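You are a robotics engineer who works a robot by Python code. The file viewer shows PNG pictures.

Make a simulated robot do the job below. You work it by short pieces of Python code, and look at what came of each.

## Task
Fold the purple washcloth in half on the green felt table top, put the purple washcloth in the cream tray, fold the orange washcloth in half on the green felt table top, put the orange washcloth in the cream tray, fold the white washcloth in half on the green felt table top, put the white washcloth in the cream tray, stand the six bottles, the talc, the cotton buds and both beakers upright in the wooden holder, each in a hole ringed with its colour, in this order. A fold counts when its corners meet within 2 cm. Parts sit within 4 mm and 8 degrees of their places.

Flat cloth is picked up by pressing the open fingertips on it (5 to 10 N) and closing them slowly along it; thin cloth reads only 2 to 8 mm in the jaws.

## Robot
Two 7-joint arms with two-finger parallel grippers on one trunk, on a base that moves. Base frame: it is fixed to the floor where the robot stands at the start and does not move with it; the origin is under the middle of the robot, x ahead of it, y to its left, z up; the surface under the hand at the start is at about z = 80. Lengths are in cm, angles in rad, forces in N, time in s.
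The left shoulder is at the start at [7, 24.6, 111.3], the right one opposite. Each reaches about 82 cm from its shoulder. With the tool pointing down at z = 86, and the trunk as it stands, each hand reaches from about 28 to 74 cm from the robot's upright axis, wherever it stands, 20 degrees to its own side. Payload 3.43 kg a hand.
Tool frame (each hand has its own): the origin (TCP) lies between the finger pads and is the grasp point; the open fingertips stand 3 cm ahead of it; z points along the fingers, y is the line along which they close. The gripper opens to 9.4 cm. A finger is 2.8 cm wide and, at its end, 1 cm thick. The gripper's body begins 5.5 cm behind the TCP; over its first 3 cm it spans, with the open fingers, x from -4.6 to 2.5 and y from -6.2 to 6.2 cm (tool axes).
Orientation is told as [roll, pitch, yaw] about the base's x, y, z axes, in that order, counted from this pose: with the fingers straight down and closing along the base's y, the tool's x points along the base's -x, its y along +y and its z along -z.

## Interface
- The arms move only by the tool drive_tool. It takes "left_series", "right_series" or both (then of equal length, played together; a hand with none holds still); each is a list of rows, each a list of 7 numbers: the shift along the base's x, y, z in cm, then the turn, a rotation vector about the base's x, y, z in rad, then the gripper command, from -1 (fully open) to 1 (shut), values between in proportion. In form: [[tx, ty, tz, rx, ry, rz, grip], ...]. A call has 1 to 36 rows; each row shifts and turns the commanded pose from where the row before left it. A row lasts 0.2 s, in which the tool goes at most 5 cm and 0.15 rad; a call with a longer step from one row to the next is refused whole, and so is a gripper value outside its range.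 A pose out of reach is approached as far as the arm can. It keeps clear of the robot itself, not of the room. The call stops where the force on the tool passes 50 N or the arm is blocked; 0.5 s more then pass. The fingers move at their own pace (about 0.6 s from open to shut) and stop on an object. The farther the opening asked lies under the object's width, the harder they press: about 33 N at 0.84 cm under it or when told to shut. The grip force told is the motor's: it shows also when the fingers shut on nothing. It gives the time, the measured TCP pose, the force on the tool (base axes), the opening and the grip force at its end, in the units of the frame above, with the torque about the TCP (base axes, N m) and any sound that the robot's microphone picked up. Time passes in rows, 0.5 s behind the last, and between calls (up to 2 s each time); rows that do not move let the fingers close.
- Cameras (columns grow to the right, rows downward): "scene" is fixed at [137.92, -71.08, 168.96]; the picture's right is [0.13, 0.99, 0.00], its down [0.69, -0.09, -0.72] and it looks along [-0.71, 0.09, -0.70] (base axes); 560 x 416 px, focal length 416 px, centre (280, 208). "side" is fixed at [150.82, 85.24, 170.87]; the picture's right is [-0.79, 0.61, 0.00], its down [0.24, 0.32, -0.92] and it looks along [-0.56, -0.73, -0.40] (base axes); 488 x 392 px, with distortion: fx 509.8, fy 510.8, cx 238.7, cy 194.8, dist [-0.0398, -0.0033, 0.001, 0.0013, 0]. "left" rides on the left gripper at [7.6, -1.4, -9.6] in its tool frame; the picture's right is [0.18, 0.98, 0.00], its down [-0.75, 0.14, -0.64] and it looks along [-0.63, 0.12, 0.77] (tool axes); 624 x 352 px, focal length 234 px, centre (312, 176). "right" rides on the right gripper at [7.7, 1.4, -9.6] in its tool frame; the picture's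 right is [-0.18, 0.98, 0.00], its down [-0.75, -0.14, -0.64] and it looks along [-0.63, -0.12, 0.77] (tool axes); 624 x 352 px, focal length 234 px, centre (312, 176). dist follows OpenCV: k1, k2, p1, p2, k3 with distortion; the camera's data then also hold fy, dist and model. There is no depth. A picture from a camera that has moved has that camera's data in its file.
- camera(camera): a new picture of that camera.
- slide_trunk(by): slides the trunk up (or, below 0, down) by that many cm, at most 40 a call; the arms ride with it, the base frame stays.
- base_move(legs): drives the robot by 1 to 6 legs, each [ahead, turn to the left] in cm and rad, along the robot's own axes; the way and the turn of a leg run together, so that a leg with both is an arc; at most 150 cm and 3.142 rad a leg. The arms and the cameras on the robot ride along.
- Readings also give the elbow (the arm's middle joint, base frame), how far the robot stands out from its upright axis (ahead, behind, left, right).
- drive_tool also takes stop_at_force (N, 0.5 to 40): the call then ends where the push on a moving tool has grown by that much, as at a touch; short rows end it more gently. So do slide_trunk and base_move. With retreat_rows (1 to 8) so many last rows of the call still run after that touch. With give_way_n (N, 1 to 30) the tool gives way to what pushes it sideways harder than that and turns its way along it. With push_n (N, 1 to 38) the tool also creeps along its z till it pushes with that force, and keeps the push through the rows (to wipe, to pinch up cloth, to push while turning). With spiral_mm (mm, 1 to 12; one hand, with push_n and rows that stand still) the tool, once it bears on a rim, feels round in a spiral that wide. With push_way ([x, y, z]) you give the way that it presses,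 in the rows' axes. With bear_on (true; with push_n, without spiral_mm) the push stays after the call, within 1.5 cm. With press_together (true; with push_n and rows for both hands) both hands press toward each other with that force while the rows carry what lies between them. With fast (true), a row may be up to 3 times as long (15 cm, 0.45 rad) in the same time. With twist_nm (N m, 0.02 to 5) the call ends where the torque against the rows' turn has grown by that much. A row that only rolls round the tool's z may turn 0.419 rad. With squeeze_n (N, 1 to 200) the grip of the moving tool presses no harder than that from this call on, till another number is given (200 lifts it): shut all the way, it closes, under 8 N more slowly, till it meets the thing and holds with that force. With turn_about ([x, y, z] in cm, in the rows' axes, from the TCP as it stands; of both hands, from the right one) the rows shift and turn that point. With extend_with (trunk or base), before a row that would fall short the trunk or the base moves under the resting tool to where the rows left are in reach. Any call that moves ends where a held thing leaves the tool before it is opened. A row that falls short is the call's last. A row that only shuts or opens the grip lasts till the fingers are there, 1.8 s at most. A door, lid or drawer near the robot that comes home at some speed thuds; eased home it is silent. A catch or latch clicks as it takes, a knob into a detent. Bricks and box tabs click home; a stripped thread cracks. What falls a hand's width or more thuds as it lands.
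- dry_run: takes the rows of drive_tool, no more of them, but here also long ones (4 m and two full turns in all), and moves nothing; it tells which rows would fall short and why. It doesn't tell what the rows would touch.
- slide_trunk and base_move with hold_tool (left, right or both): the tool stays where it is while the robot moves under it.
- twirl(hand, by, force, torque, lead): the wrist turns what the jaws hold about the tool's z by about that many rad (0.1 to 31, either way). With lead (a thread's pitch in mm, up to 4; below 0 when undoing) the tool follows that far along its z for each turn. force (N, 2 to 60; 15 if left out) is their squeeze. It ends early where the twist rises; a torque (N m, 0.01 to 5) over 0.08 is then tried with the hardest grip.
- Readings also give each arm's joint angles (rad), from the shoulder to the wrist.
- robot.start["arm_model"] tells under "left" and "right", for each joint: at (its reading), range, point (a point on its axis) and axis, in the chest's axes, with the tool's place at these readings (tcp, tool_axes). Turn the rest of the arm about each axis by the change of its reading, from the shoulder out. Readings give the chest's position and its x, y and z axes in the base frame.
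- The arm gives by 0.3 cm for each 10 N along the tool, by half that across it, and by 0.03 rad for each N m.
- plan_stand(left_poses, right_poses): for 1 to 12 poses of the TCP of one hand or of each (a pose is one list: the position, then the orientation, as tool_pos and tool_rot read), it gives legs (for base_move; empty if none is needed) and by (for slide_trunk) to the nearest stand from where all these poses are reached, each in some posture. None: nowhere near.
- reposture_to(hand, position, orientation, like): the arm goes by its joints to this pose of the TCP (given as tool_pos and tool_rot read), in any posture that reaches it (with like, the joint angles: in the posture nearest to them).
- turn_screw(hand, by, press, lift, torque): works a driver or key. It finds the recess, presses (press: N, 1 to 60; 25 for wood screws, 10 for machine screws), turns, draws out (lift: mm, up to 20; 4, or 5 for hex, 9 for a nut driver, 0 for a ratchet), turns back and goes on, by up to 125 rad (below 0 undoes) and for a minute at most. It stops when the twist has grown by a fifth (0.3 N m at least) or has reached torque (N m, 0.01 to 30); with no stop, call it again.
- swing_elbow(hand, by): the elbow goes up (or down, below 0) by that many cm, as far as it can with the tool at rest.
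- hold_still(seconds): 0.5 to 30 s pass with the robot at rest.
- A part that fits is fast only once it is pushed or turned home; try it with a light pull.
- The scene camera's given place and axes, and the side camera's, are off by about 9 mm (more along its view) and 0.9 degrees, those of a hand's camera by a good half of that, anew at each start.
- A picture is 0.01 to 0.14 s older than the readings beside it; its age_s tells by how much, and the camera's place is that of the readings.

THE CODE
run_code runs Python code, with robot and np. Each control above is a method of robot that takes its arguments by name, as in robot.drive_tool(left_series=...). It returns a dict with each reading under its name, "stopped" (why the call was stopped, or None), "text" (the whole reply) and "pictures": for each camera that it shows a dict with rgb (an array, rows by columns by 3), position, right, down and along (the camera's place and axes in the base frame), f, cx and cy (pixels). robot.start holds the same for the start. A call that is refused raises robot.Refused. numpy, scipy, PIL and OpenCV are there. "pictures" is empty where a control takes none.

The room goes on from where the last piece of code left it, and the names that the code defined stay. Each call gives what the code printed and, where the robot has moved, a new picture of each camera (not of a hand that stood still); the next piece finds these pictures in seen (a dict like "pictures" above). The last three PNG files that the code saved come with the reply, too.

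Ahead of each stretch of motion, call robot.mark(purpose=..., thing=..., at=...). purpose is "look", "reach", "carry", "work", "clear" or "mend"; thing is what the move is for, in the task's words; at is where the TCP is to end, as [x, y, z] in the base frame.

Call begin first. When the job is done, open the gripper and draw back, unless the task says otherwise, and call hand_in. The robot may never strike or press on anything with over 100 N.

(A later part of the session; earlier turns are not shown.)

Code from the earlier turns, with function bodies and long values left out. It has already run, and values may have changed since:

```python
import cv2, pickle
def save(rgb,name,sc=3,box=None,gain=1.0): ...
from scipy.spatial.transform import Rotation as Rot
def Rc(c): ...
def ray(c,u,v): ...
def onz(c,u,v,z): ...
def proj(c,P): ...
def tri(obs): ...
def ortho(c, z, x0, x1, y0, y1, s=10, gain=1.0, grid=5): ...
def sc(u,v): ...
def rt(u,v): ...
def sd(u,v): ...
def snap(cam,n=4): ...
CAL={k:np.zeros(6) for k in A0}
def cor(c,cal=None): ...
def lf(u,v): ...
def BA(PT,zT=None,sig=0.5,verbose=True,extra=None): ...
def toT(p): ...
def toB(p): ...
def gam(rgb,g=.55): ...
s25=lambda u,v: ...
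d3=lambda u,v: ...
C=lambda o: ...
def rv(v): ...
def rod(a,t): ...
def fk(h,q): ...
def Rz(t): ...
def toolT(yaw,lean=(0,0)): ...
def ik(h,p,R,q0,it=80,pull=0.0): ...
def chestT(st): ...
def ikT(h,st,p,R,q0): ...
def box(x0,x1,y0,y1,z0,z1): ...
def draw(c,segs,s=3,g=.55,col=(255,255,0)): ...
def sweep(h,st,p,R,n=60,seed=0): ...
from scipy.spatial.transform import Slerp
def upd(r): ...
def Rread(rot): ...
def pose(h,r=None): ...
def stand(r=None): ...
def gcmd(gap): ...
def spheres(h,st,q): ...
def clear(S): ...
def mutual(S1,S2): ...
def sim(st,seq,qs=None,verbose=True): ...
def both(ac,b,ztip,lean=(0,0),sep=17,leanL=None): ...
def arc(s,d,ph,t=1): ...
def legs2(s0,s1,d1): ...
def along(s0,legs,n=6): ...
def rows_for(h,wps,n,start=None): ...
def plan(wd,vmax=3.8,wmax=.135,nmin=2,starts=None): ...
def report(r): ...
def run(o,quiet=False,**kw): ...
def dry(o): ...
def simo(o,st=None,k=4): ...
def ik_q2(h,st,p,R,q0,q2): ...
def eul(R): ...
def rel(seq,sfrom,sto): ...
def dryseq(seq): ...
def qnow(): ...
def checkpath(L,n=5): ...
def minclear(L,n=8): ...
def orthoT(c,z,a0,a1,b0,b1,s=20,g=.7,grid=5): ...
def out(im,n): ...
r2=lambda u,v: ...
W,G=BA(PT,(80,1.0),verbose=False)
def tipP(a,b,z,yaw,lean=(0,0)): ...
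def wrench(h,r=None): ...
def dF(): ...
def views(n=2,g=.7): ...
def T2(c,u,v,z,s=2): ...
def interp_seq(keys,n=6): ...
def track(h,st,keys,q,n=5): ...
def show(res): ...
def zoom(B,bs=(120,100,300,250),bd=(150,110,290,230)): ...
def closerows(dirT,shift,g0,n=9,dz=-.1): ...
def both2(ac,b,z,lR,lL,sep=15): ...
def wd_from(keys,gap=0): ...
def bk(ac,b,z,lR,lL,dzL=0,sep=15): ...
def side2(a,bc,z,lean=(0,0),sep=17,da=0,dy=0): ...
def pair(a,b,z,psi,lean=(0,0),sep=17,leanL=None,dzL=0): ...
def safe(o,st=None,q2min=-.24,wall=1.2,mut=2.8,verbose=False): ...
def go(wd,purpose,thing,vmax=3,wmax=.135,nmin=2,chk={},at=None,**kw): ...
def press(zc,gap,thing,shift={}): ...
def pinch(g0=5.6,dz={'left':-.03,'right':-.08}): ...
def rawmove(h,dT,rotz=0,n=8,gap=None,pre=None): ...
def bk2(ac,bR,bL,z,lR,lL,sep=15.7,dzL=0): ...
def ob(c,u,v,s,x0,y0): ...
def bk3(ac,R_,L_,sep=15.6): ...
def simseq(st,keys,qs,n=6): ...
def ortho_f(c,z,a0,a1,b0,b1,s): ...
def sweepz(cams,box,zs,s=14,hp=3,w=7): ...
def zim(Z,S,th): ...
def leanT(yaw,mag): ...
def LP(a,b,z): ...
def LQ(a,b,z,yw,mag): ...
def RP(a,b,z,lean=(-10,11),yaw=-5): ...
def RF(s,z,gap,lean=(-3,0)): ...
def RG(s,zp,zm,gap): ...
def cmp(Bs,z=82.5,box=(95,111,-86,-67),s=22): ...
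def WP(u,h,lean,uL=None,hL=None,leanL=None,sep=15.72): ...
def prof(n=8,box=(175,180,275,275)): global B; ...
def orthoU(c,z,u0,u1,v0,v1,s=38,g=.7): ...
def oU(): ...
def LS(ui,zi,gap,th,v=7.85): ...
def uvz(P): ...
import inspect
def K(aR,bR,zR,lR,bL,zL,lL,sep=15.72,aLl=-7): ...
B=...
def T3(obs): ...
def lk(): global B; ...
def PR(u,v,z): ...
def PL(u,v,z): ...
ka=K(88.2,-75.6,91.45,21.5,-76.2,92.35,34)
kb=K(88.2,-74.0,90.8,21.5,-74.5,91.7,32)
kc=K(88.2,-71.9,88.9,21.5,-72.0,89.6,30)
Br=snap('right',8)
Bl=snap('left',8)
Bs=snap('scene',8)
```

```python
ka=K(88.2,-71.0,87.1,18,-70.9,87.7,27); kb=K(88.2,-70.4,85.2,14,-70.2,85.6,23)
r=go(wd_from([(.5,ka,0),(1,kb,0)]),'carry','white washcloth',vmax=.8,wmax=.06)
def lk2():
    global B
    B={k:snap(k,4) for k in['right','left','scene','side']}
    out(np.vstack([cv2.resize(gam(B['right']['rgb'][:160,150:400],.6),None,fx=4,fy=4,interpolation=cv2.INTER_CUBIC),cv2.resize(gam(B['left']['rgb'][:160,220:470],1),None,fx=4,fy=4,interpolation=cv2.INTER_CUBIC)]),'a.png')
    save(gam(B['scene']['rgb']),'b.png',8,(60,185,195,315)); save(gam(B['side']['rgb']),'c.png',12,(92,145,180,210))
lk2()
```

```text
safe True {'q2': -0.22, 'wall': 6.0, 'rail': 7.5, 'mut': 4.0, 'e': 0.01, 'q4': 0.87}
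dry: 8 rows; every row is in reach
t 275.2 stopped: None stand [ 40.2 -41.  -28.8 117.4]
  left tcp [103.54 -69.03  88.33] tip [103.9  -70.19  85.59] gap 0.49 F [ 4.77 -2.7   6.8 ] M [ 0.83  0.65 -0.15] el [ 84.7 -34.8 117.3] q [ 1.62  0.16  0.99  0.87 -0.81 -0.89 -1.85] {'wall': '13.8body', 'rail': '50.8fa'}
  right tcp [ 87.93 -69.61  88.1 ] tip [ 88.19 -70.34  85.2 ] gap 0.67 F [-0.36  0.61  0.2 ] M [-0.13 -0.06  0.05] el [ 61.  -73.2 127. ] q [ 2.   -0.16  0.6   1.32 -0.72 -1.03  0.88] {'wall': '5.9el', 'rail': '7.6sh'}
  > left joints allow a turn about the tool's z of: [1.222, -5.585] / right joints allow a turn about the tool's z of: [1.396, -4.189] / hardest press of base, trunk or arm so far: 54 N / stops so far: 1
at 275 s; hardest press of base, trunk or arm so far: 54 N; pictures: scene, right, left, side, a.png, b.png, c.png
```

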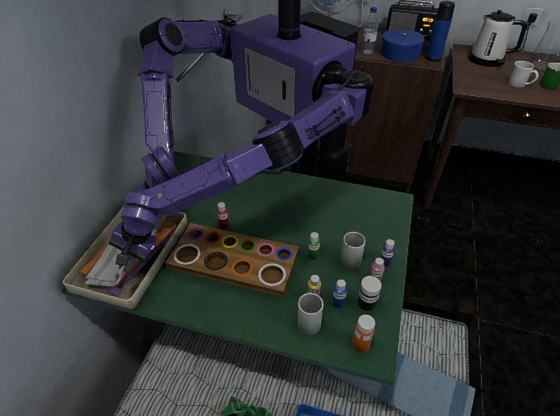

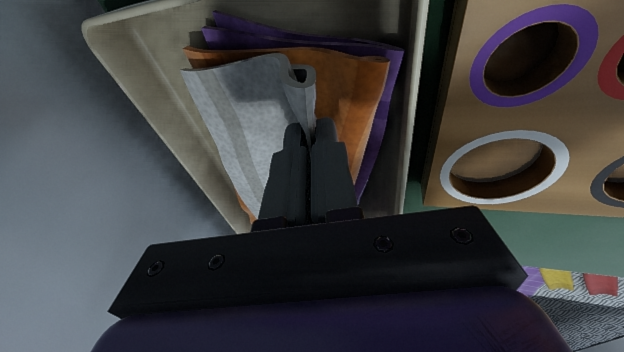

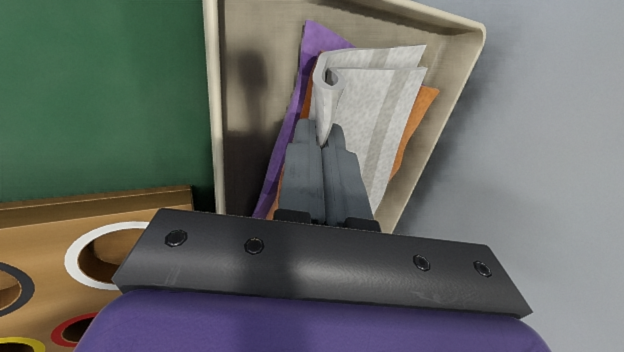

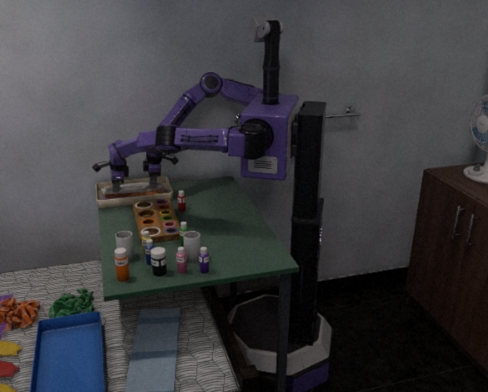

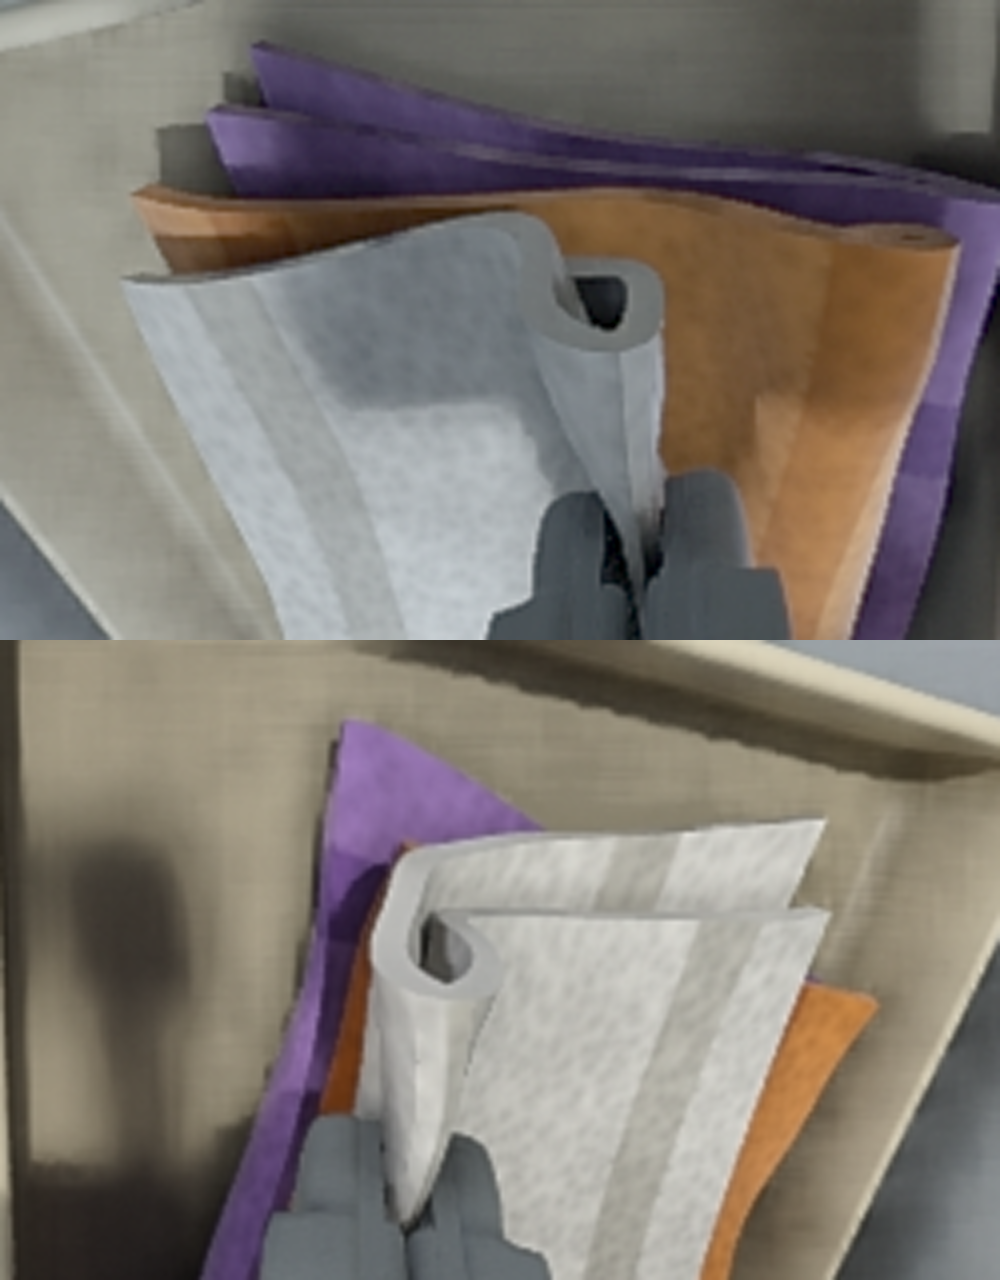

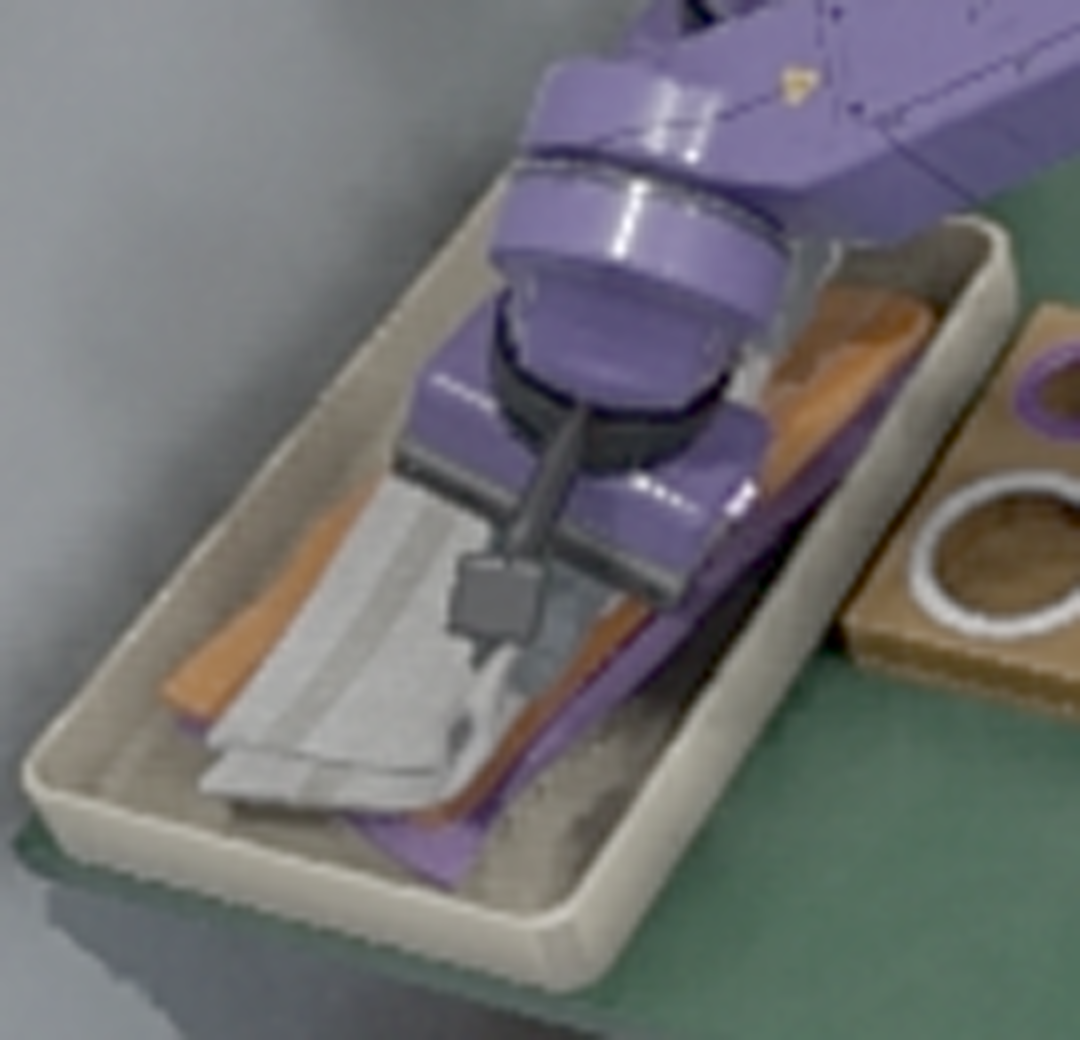

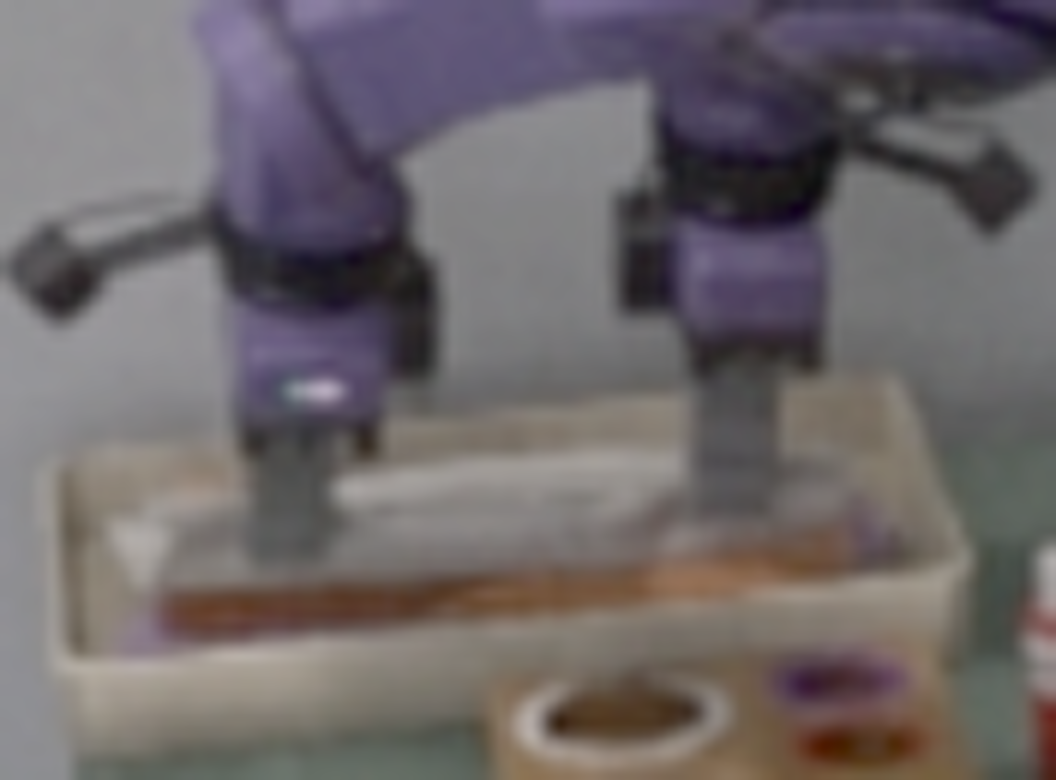

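```python
ka=K(88.2,-68.7,85.35,11.5,-68.55,85.75,21); kb=K(88.1,-67.8,87.0,9.5,-67.7,87.3,18); kc=K(87.6,-67.4,91,8.5,-67.3,91,15)
r=go(wd_from([(.42,ka,3.3),(.7,kb,3.8),(1,kc,4.4)]),'clear','white washcloth',vmax=1.5,wmax=.06,nmin=8)
if r: lk2()
```

```text
safe True {'q2': -0.16, 'wall': 4.7, 'rail': 7.6, 'mut': 4.0, 'e': 0.01, 'q4': 0.87}
dry: 11 rows; every row is in reach
t 277.9 stopped: None stand [ 40.2 -41.  -28.8 117.4]
  left tcp [102.95 -66.52  93.82] tip [103.3  -67.31  90.94] gap 4.29 F [ 4.31 -2.89  5.9 ] M [ 0.79  0.59 -0.05] el [ 84.8 -33.7 121.9] q [ 1.79  0.2   0.94  0.99 -0.74 -1.1  -1.72] {'wall': '15.2body', 'rail': '50.8wr'}
  right tcp [ 87.32 -66.94  93.96] tip [ 87.59 -67.37  91.  ] gap 4.44 F [-0.5   0.44 -0.4 ] M [-0.13 -0.08  0.  ] el [ 59.1 -74.7 130.4] q [ 2.12 -0.08  0.72  1.41 -0.62 -1.1   0.86] {'wall': '4.4el', 'rail': '7.6sh'}
  > left joints allow a turn about the tool's z of: [1.396, -5.411] / right joints allow a turn about the tool's z of: [1.571, -4.189] / hardest press of base, trunk or arm so far: 54 N / stops so far: 1
at 278 s; hardest press of base, trunk or arm so far: 54 N; pictures: scene, right, left, side, a.png, b.png, c.png
```

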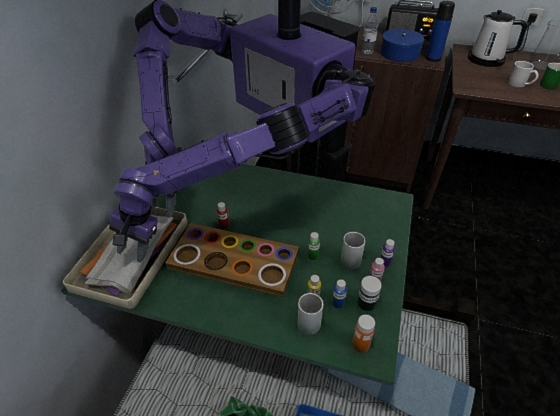

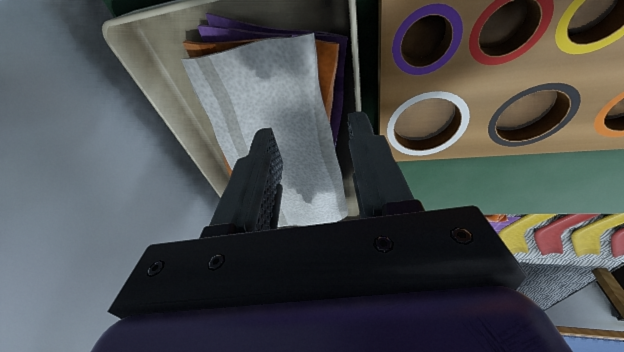

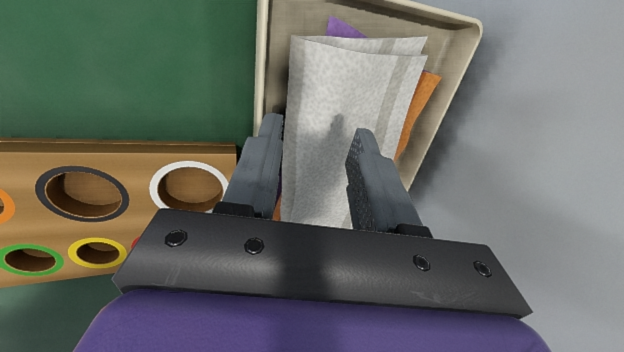

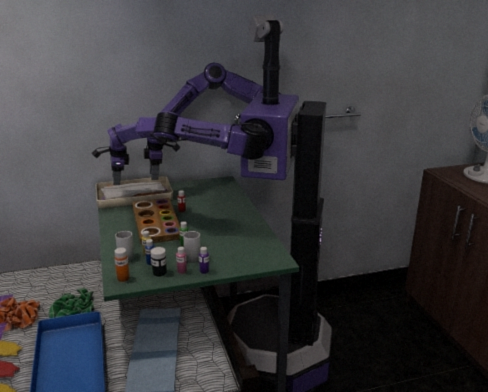

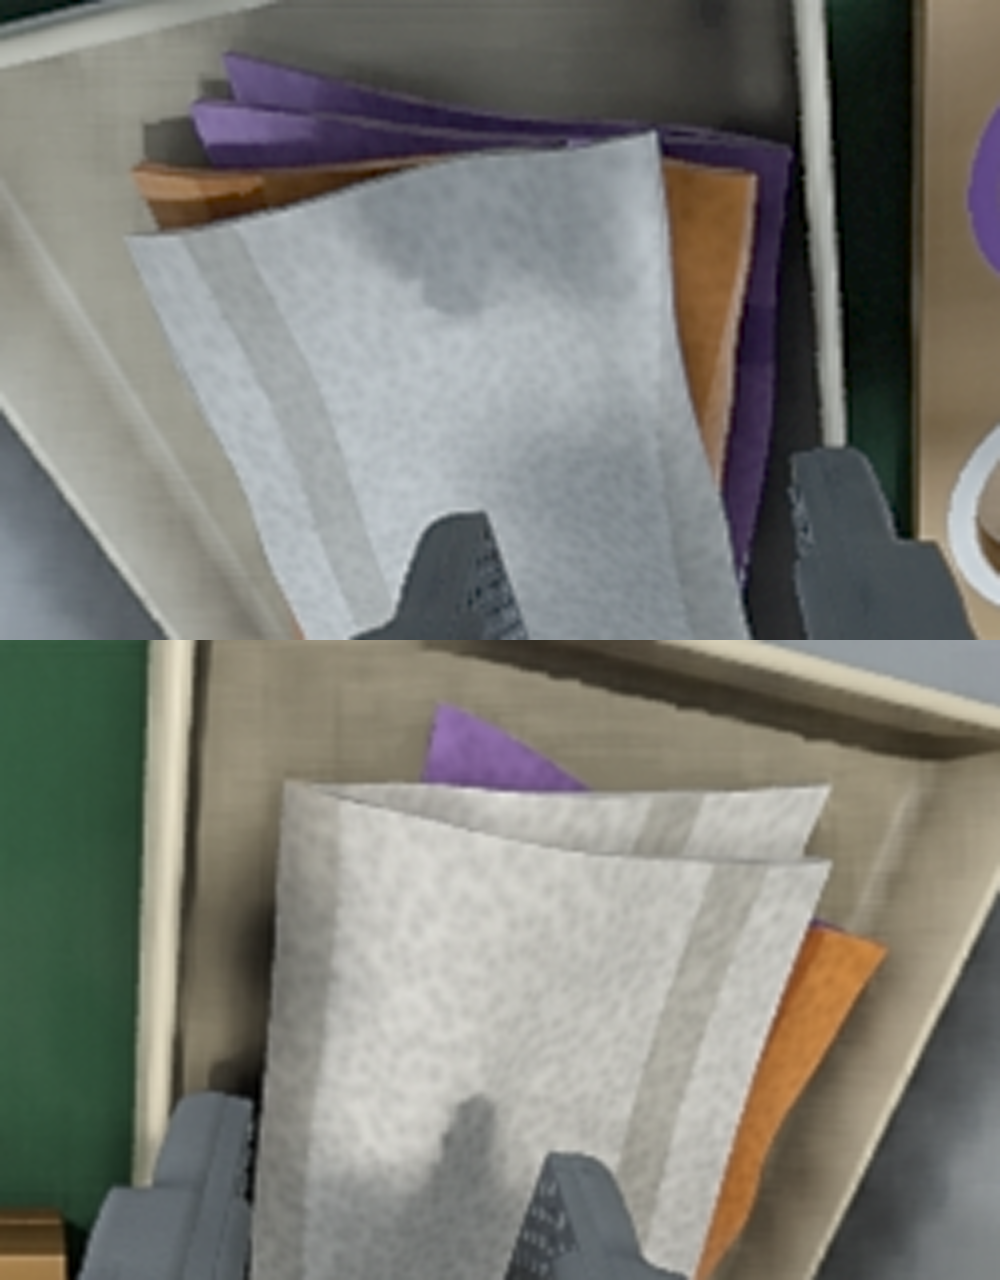

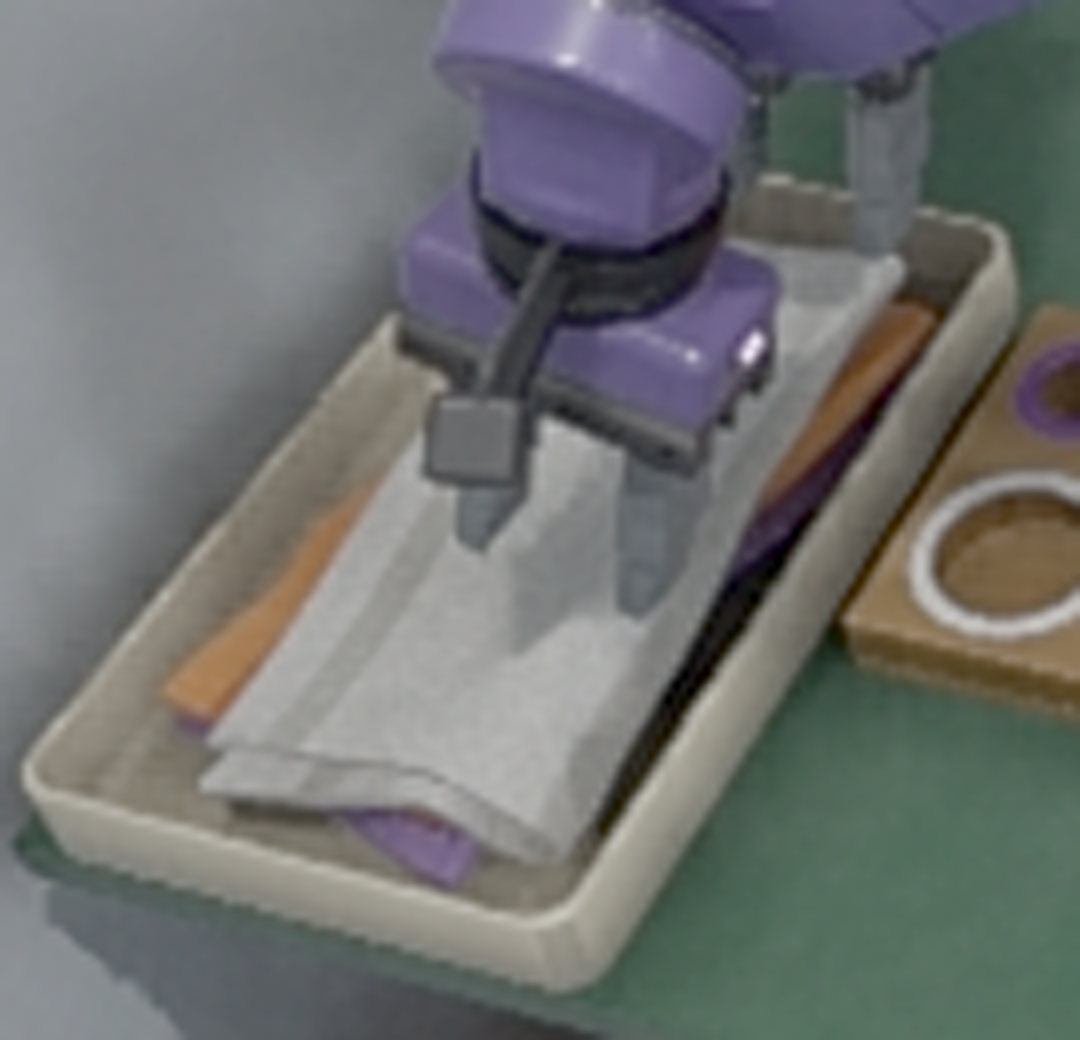

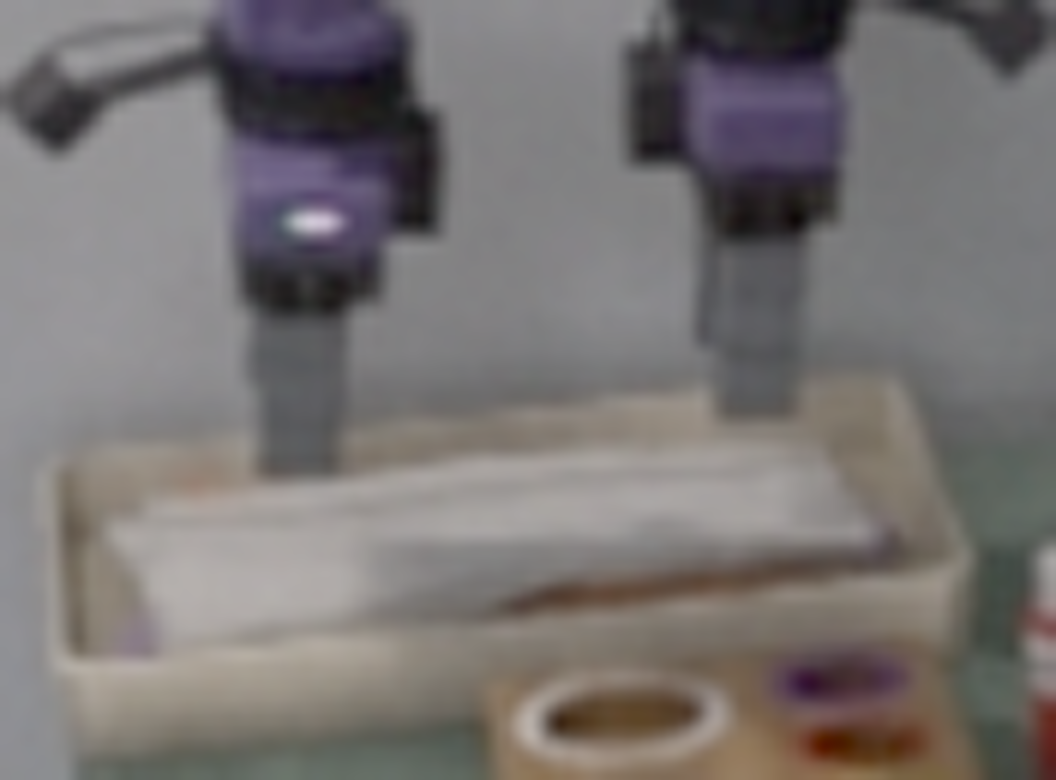

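```python
oR=lambda u,v: ob(B['right'],u,v,4,150,0); oL=lambda u,v: ob(B['left'],u,v-640,4,220,0); oS=lambda u,v: ob(B['scene'],u,v,8,60,185); oD=lambda u,v: ob(B['side'],u,v,12,92,145)
print('near crease',T3([oR(657,132),oS(903,262),oD(880,537)]),T3([oR(657,132),oS(903,262)]))
print('near top',T3([oR(128,238),oD(818,447)]))
print('far crease',T3([oL(285,782),oS(555,858)]))
print('far top',T3([oL(831,861),oS(207,745)])); print('far bot',T3([oL(831,786),oS(200,789)]))
Br=snap('right',10); save(gam(Br['rgb'],.5),'a.png',8,(140,10,270,150)); save(gam(snap('side',10)['rgb']),'c.png',20,(130,170,180,200))
out(orthoT(Br,84,79,100,-86,-62,s=40,g=.6,grid=2),'b.png')
```

```text
near crease (array([ 83.25, -67.35,  84.49]), [array([-0.9, -0.9]), array([0.3, 0.1]), array([-0.2, -0.1])]) (array([ 83.32, -67.33,  84.58]), [array([-0.7,  0.5]), array([0.2, 0. ])])
near top (array([ 83.8 , -79.03,  83.34]), [array([0.1, 1.2]), array([0.2, 0.1])])
far crease (array([108.52, -67.08,  82.39]), [array([ 0.8, -0.5]), array([ 0.3, -0.1])])
far top (array([108.83, -79.01,  84.18]), [array([-0.1, -0. ]), array([-0., -0.])])
far bot (array([110.18, -78.47,  83.89]), [array([-0.7, -0.2]), array([-0.2, -0.1])])
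at 278 s; hardest press of base, trunk or arm so far: 54 N; pictures: a.png, c.png, b.png
```

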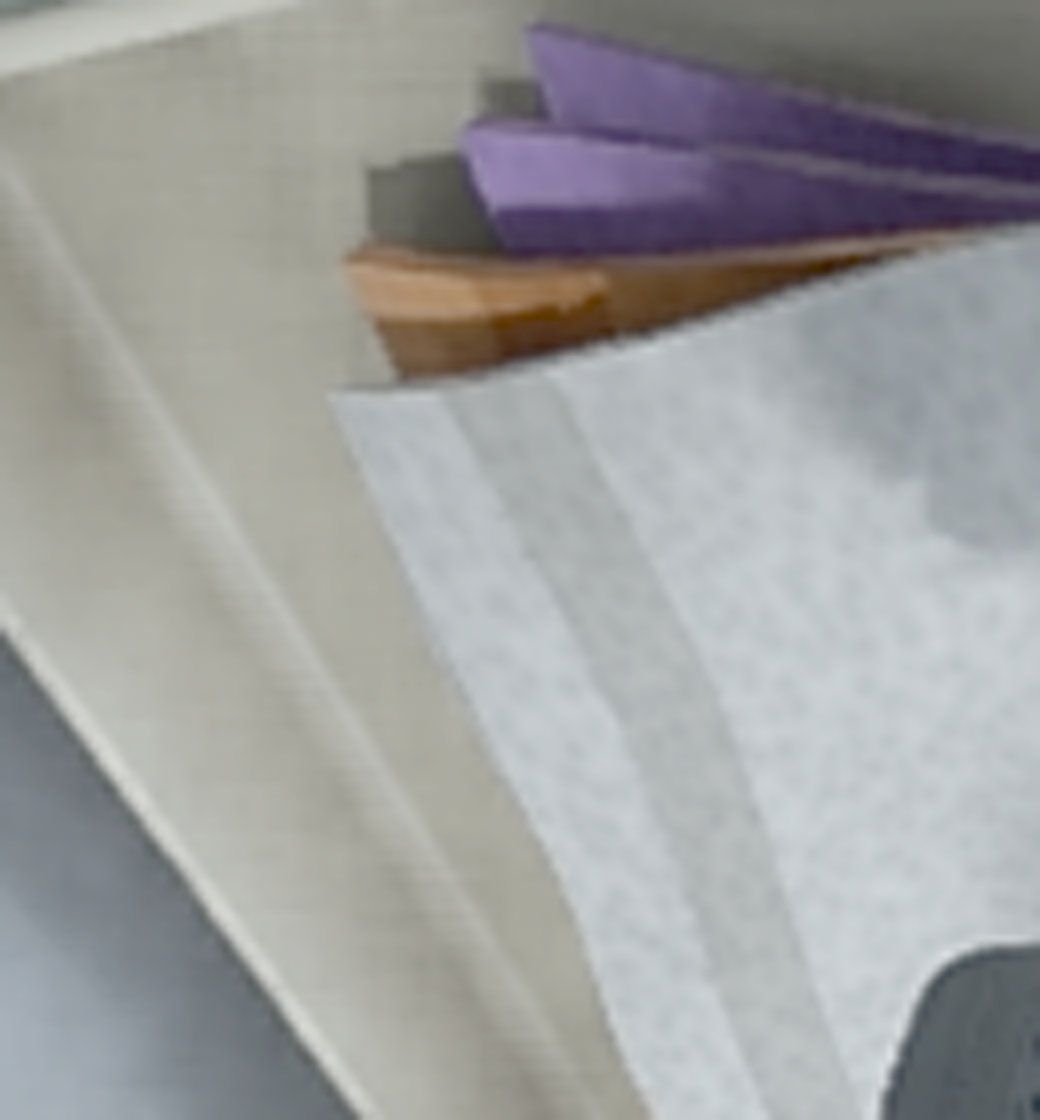

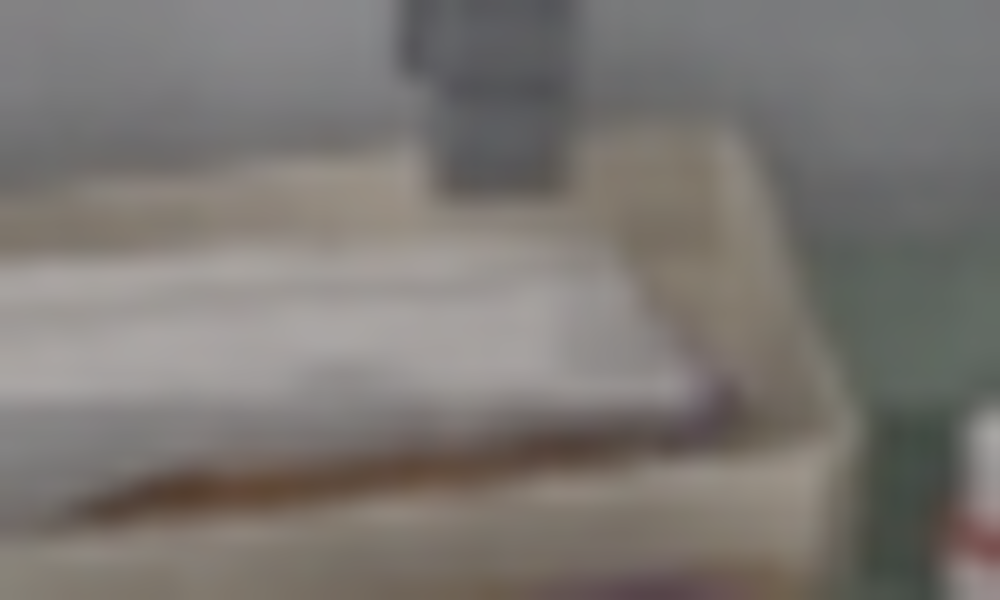

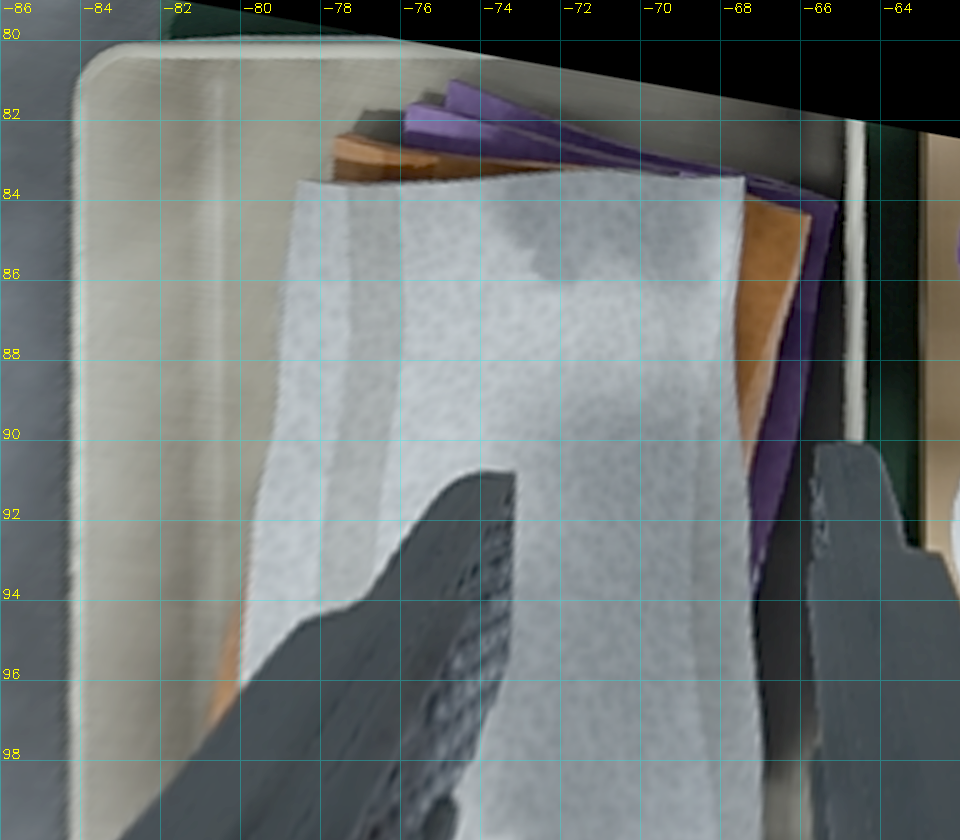

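```python
print('orange far top',T3([oL(887,948),oS(162,692)]))
Bl=snap('left',10); save(gam(Bl['rgb'],.9),'a.png',8,(370,20,490,170)); save(gam(snap('scene',12)['rgb']),'b.png',20,(70,235,120,285))
print({k:np.round(toT(v),2) for k,v in W.items()})
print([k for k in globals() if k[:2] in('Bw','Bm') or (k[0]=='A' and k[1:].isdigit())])
print(CAL)
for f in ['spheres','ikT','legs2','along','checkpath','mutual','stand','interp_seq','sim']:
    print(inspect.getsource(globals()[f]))
```

```text
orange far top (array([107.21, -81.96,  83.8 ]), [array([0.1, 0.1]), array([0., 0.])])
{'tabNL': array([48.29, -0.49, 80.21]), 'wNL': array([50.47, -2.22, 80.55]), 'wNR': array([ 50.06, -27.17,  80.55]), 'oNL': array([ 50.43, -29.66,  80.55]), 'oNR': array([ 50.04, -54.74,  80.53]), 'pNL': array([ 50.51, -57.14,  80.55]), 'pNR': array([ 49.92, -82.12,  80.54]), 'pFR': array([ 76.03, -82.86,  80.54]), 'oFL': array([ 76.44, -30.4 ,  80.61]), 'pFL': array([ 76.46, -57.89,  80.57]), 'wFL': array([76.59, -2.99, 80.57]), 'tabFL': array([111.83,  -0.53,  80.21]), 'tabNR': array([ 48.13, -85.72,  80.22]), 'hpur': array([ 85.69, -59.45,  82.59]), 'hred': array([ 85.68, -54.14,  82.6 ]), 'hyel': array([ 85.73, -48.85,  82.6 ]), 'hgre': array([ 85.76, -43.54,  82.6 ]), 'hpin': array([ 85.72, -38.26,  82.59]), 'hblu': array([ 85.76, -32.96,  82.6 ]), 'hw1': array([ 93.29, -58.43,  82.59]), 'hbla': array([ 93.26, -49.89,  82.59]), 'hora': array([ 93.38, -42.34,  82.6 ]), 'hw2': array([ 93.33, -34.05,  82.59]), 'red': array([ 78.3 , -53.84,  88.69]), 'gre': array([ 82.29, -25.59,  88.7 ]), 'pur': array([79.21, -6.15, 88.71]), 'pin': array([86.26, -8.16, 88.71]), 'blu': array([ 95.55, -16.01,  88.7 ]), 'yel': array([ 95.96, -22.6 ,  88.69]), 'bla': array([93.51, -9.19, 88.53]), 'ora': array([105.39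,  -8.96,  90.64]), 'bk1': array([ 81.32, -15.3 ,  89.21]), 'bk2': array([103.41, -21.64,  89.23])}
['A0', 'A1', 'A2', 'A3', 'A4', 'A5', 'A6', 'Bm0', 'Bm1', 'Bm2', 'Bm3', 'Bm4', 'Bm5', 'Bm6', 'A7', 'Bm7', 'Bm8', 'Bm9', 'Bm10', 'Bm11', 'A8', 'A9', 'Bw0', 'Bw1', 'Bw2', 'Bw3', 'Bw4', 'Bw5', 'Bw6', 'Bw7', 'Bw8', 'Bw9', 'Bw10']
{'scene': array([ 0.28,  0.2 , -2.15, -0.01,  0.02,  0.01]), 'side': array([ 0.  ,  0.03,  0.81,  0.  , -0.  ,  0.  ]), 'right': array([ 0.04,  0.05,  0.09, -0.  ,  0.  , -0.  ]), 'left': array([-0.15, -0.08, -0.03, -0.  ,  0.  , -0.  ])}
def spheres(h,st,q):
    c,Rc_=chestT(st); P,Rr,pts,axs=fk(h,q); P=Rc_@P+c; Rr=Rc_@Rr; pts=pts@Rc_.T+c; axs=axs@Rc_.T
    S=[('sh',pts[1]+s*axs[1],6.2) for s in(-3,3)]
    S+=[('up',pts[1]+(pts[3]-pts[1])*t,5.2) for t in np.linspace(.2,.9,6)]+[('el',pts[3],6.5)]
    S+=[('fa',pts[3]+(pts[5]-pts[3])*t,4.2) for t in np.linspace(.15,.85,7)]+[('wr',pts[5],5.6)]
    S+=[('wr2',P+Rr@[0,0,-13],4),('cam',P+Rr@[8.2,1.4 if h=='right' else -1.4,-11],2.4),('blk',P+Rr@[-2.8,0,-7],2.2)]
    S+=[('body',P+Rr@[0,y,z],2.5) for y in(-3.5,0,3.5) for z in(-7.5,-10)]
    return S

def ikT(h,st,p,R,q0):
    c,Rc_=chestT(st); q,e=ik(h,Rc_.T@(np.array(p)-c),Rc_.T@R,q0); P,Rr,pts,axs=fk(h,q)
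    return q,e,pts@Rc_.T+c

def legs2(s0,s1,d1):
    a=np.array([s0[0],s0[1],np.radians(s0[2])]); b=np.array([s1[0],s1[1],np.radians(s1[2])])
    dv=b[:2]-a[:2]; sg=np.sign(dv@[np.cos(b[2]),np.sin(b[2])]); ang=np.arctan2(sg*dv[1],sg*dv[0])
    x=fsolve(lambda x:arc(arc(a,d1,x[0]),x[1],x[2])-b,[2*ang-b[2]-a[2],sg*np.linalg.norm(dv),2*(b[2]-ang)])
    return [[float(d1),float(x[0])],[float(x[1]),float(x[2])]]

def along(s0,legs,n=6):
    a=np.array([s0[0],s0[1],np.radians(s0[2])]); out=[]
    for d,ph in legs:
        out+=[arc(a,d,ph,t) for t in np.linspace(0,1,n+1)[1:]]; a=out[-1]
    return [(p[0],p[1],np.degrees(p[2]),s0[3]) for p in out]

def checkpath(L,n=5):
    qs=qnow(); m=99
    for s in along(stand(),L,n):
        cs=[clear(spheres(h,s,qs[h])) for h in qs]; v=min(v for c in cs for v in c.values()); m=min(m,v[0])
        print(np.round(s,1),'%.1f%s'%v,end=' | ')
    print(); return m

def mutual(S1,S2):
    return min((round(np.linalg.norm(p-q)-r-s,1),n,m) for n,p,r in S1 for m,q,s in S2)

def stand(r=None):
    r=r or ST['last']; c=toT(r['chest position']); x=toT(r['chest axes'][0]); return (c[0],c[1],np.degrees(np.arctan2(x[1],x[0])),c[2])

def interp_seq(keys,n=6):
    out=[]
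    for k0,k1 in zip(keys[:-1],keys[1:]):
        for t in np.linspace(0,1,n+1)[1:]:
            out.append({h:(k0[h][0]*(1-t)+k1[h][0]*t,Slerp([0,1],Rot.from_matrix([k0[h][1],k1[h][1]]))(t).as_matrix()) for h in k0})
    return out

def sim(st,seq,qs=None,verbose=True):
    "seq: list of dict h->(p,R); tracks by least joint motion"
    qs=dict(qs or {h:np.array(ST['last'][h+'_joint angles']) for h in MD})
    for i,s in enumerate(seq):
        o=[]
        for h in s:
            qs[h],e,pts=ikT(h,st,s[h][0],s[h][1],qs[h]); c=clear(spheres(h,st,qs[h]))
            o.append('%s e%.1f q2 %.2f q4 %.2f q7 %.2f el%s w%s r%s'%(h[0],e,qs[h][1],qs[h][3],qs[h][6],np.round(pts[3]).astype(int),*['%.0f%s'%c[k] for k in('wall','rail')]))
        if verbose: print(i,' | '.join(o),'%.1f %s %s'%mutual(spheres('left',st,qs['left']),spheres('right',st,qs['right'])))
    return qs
at 278 s; hardest press of base, trunk or arm so far: 54 N; pictures: a.png, b.png
```

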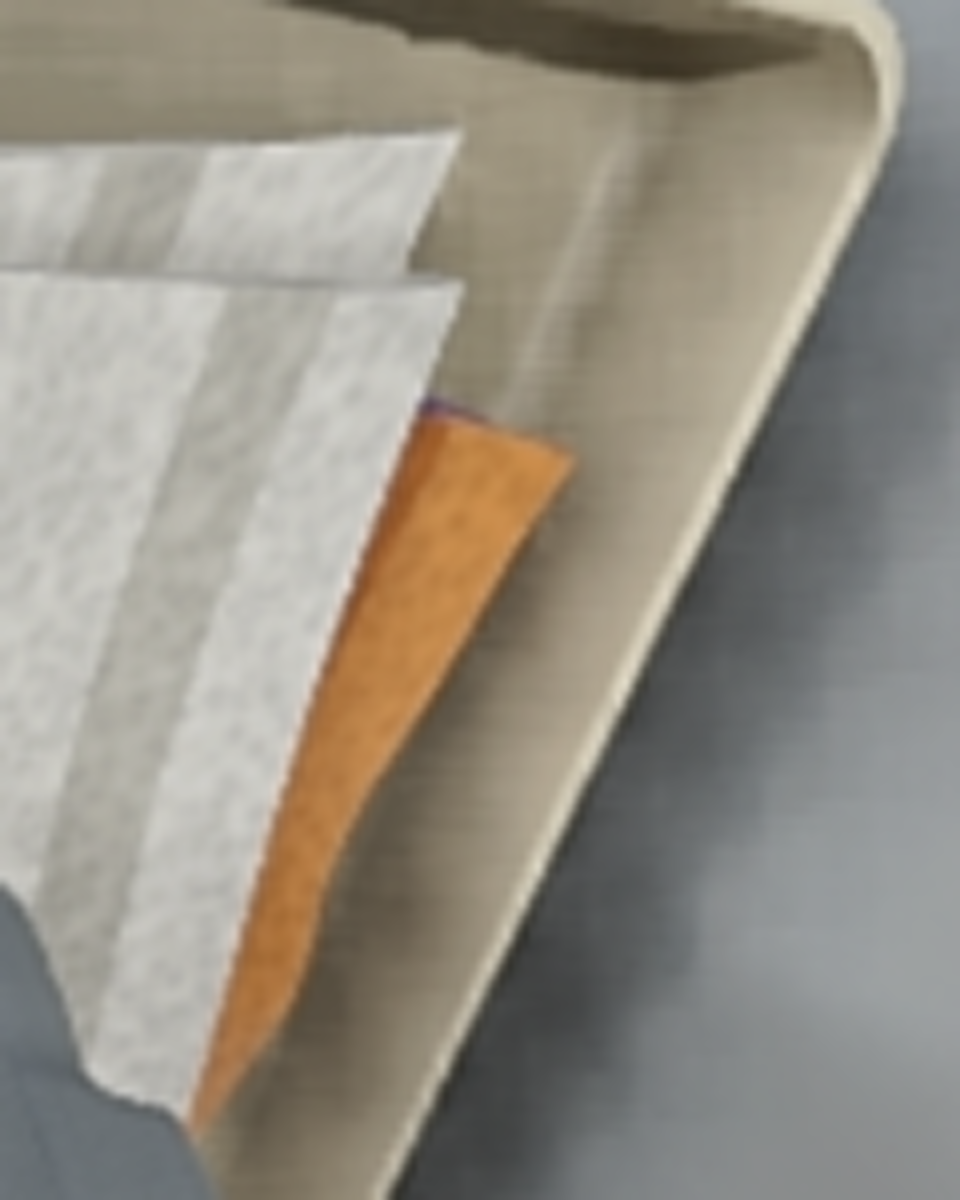

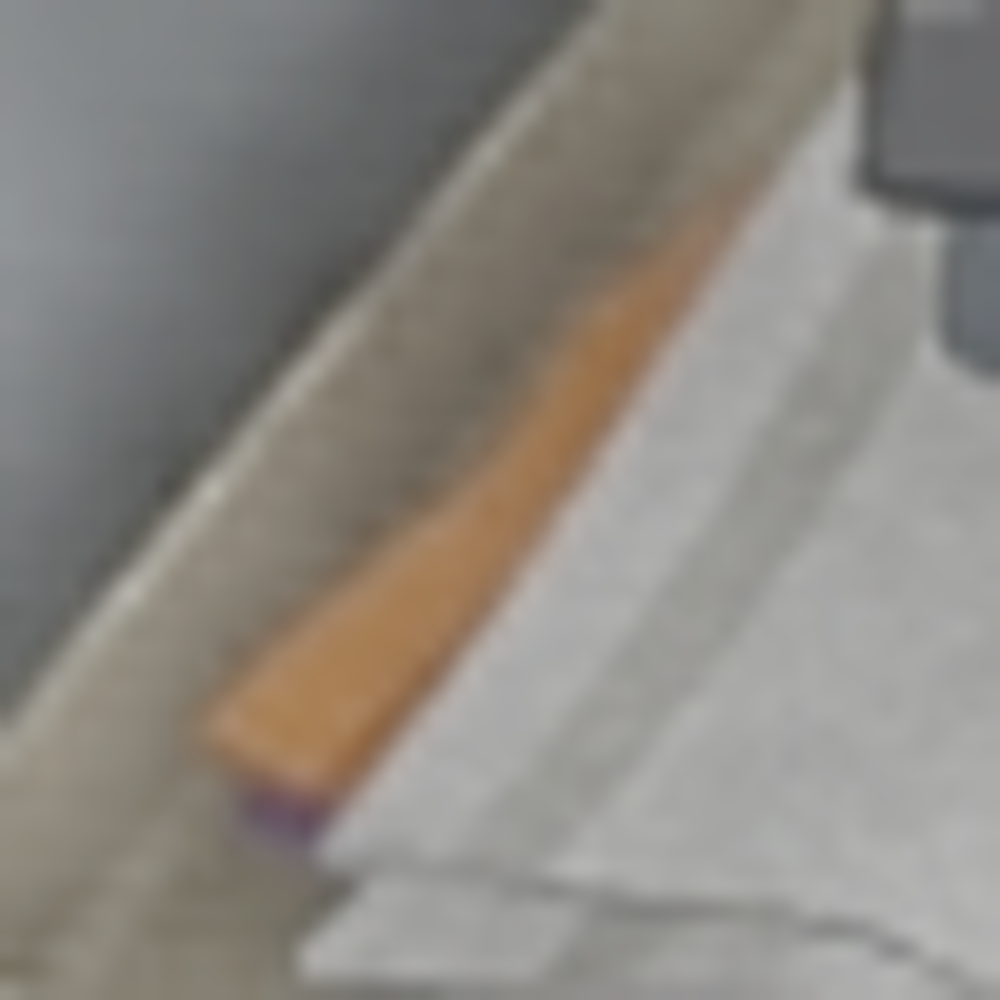

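```python
print([np.round(j['range'],2) for j in robot.start['arm_model']['left']['joints']] if 'joints' in robot.start['arm_model']['left'] else robot.start['arm_model']['left'])
PT={k:toT(v) for k,v in W.items()}
JOBS=[('red','hred'),('pur','hpur'),('yel','hyel'),('gre','hgre'),('pin','hpin'),('blu','hblu'),('ora','hora'),('bla','hbla'),('bk1','hw1'),('bk2','hw2')]
def simall(st,yaw,qs,zt=87.5,verbose=True):
    q=qs['left']; p0,R0_=pose('left'); R=toolT(yaw); w=dict(q2=9,q4lo=9,q4hi=0,e=0)
    seq=[(p0,R0_)]
    for it,ho in JOBS:
        for k in(it,ho):
            a,b=PT[k][:2]; seq+=[(np.array([a,b,zt+11]),R),(np.array([a,b,zt]),R,k),(np.array([a,b,zt+11]),R)]
    for s0,s1 in zip(seq[:-1],seq[1:]):
        for t in np.linspace(0,1,6)[1:]:
            q,e,pts=ikT('left',st,s0[0]*(1-t)+s1[0]*t,Slerp([0,1],Rot.from_matrix([s0[1],s1[1]]))(t).as_matrix(),q)
            w['q2']=min(w['q2'],q[1]); w['q4lo']=min(w['q4lo'],q[3]); w['q4hi']=max(w['q4hi'],q[3]); w['e']=max(w['e'],e)
        if len(s1)==3 and verbose: print(s1[2],np.round(q,2),'el',np.round(pts[3]),'e%.2f'%e)
    return {k:round(float(v),2) for k,v in w.items()}
st=stand(); print(simall(st,-90,qnow()))
```

```text
{'at': [2.39389, -0.2227, 0.59341, 0.95225, 0.2878, -1.74725, 1.15227], 'range': [[-1.15192, 2.96706], [-0.40143, 2.56563], [-2.56563, 2.56563], [0.03491, 2.51327], [-2.86234, 2.86234], [-2.86234, 2.86234], [-3.00197, 3.00197]], 'point': [[6.99, 17.72, 0.01], [6.99, 24.65, 0.0], [12.74, 22.73, 6.22], [27.74, 16.64, 18.77], [37.12, 10.91, 20.36], [55.58, -2.11, 17.67], [55.58, -2.11, 12.17]], 'axis': [[0.0, -1.0, 0.0002], [-0.7333, 0.0001, 0.6799], [-0.6631, 0.2208, -0.7153], [0.5346, 0.8085, -0.246], [-0.8114, 0.5725, 0.1182], [-0.7915, -0.3514, 0.5], [-0.0003, 0.0001, 1.0]], 'slides': [False, False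, False, False, False, False, False], 'tcp': [55.58, -2.11, -1.33], 'tool_axes': [[-1.0, 0.0006, -0.0003], [0.0006, 1.0, -0.0001], [0.0003, -0.0001, -1.0]]}
red [ 2.34 -0.09  0.49  2.01 -0.56 -0.53  0.11] el [ 76. -37. 135.] e0.00
hred [ 2.23  0.05  0.44  1.82 -0.55 -0.69 -0.01] el [ 80. -34. 133.] e0.00
pur [ 2.93  1.42 -0.03  2.43 -0.84 -2.26  0.63] el [ 75.   1. 121.] e20.17
hpur [ 2.28 -0.38  0.23  1.64  0.28 -0.69 -0.54] el [ 72. -43. 133.] e0.00
yel [ 2.48  0.43 -0.34  1.98 -0.16 -0.47 -1.23] el [ 80. -20. 136.] e0.00
hyel [ 2.39 -0.2   0.18  1.98  0.18 -0.46 -0.74] el [ 74. -38. 136.] e0.00
gre [ 2.56  0.16 -0.33  2.47  0.67 -0.1  -2.04] el [ 77. -27. 140.] e0.00
hgre [ 2.45 -0.33  0.01  2.11  0.8  -0.45 -1.38] el [ 71. -41. 137.] e0.00
pin [ 2.67  0.51 -0.86  2.21  0.3  -0.3  -2.17] el [ 77. -15. 138.] e0.00
hpin [ 2.46 -0.2  -0.06  2.22  0.77 -0.36 -1.56] el [ 73. -37. 138.] e0.00
blu [ 2.42  0.33 -0.57  1.98  0.51 -0.49 -1.93] el [ 81. -23. 136.] e0.00
hblu [ 2.48 -0.06 -0.16  2.29  0.72 -0.28 -1.73] el [ 75. -34. 138.] e0.00
ora [ 2.21  0.5  -0.6   1.47  0.56 -0.82 -1.86] el [ 84. -20. 130.] e0.00
hora [ 2.31 -0.28 -0.17  1.88  0.81 -0.62 -1.4 ] el [ 74. -40. 134.] e0.00
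bla [ 2.49  0.46 -0.73  1.98  0.48 -0.48 -2.1 ] el [ 80. -18. 136.] e0.00
hbla [ 2.27 -0.33 -0.06  1.71  0.65 -0.69 -1.07] el [ 74. -42. 133.] e0.00
bk1 [ 2.21 -0.11 -0.77  2.47  1.83 -0.76 -2.98] el [ 79. -36. 133.] e0.01
hw1 [ 2.16 -0.38  0.02  1.42  0.51 -0.84 -0.74] el [ 74. -44. 130.] e0.00
bk2 [ 2.3   0.38 -0.36  1.66  0.22 -0.67 -1.46] el [ 83. -23. 133.] e0.00
hw2 [ 2.39  0.07 -0.17  2.02  0.3  -0.44 -1.31] el [ 79. -31. 137.] e0.00
{'q2': -0.38, 'q4lo': 1.32, 'q4hi': 2.49, 'e': 20.17}
at 278 s; hardest press of base, trunk or arm so far: 54 N; pictures: none, as the robot has not moved
```

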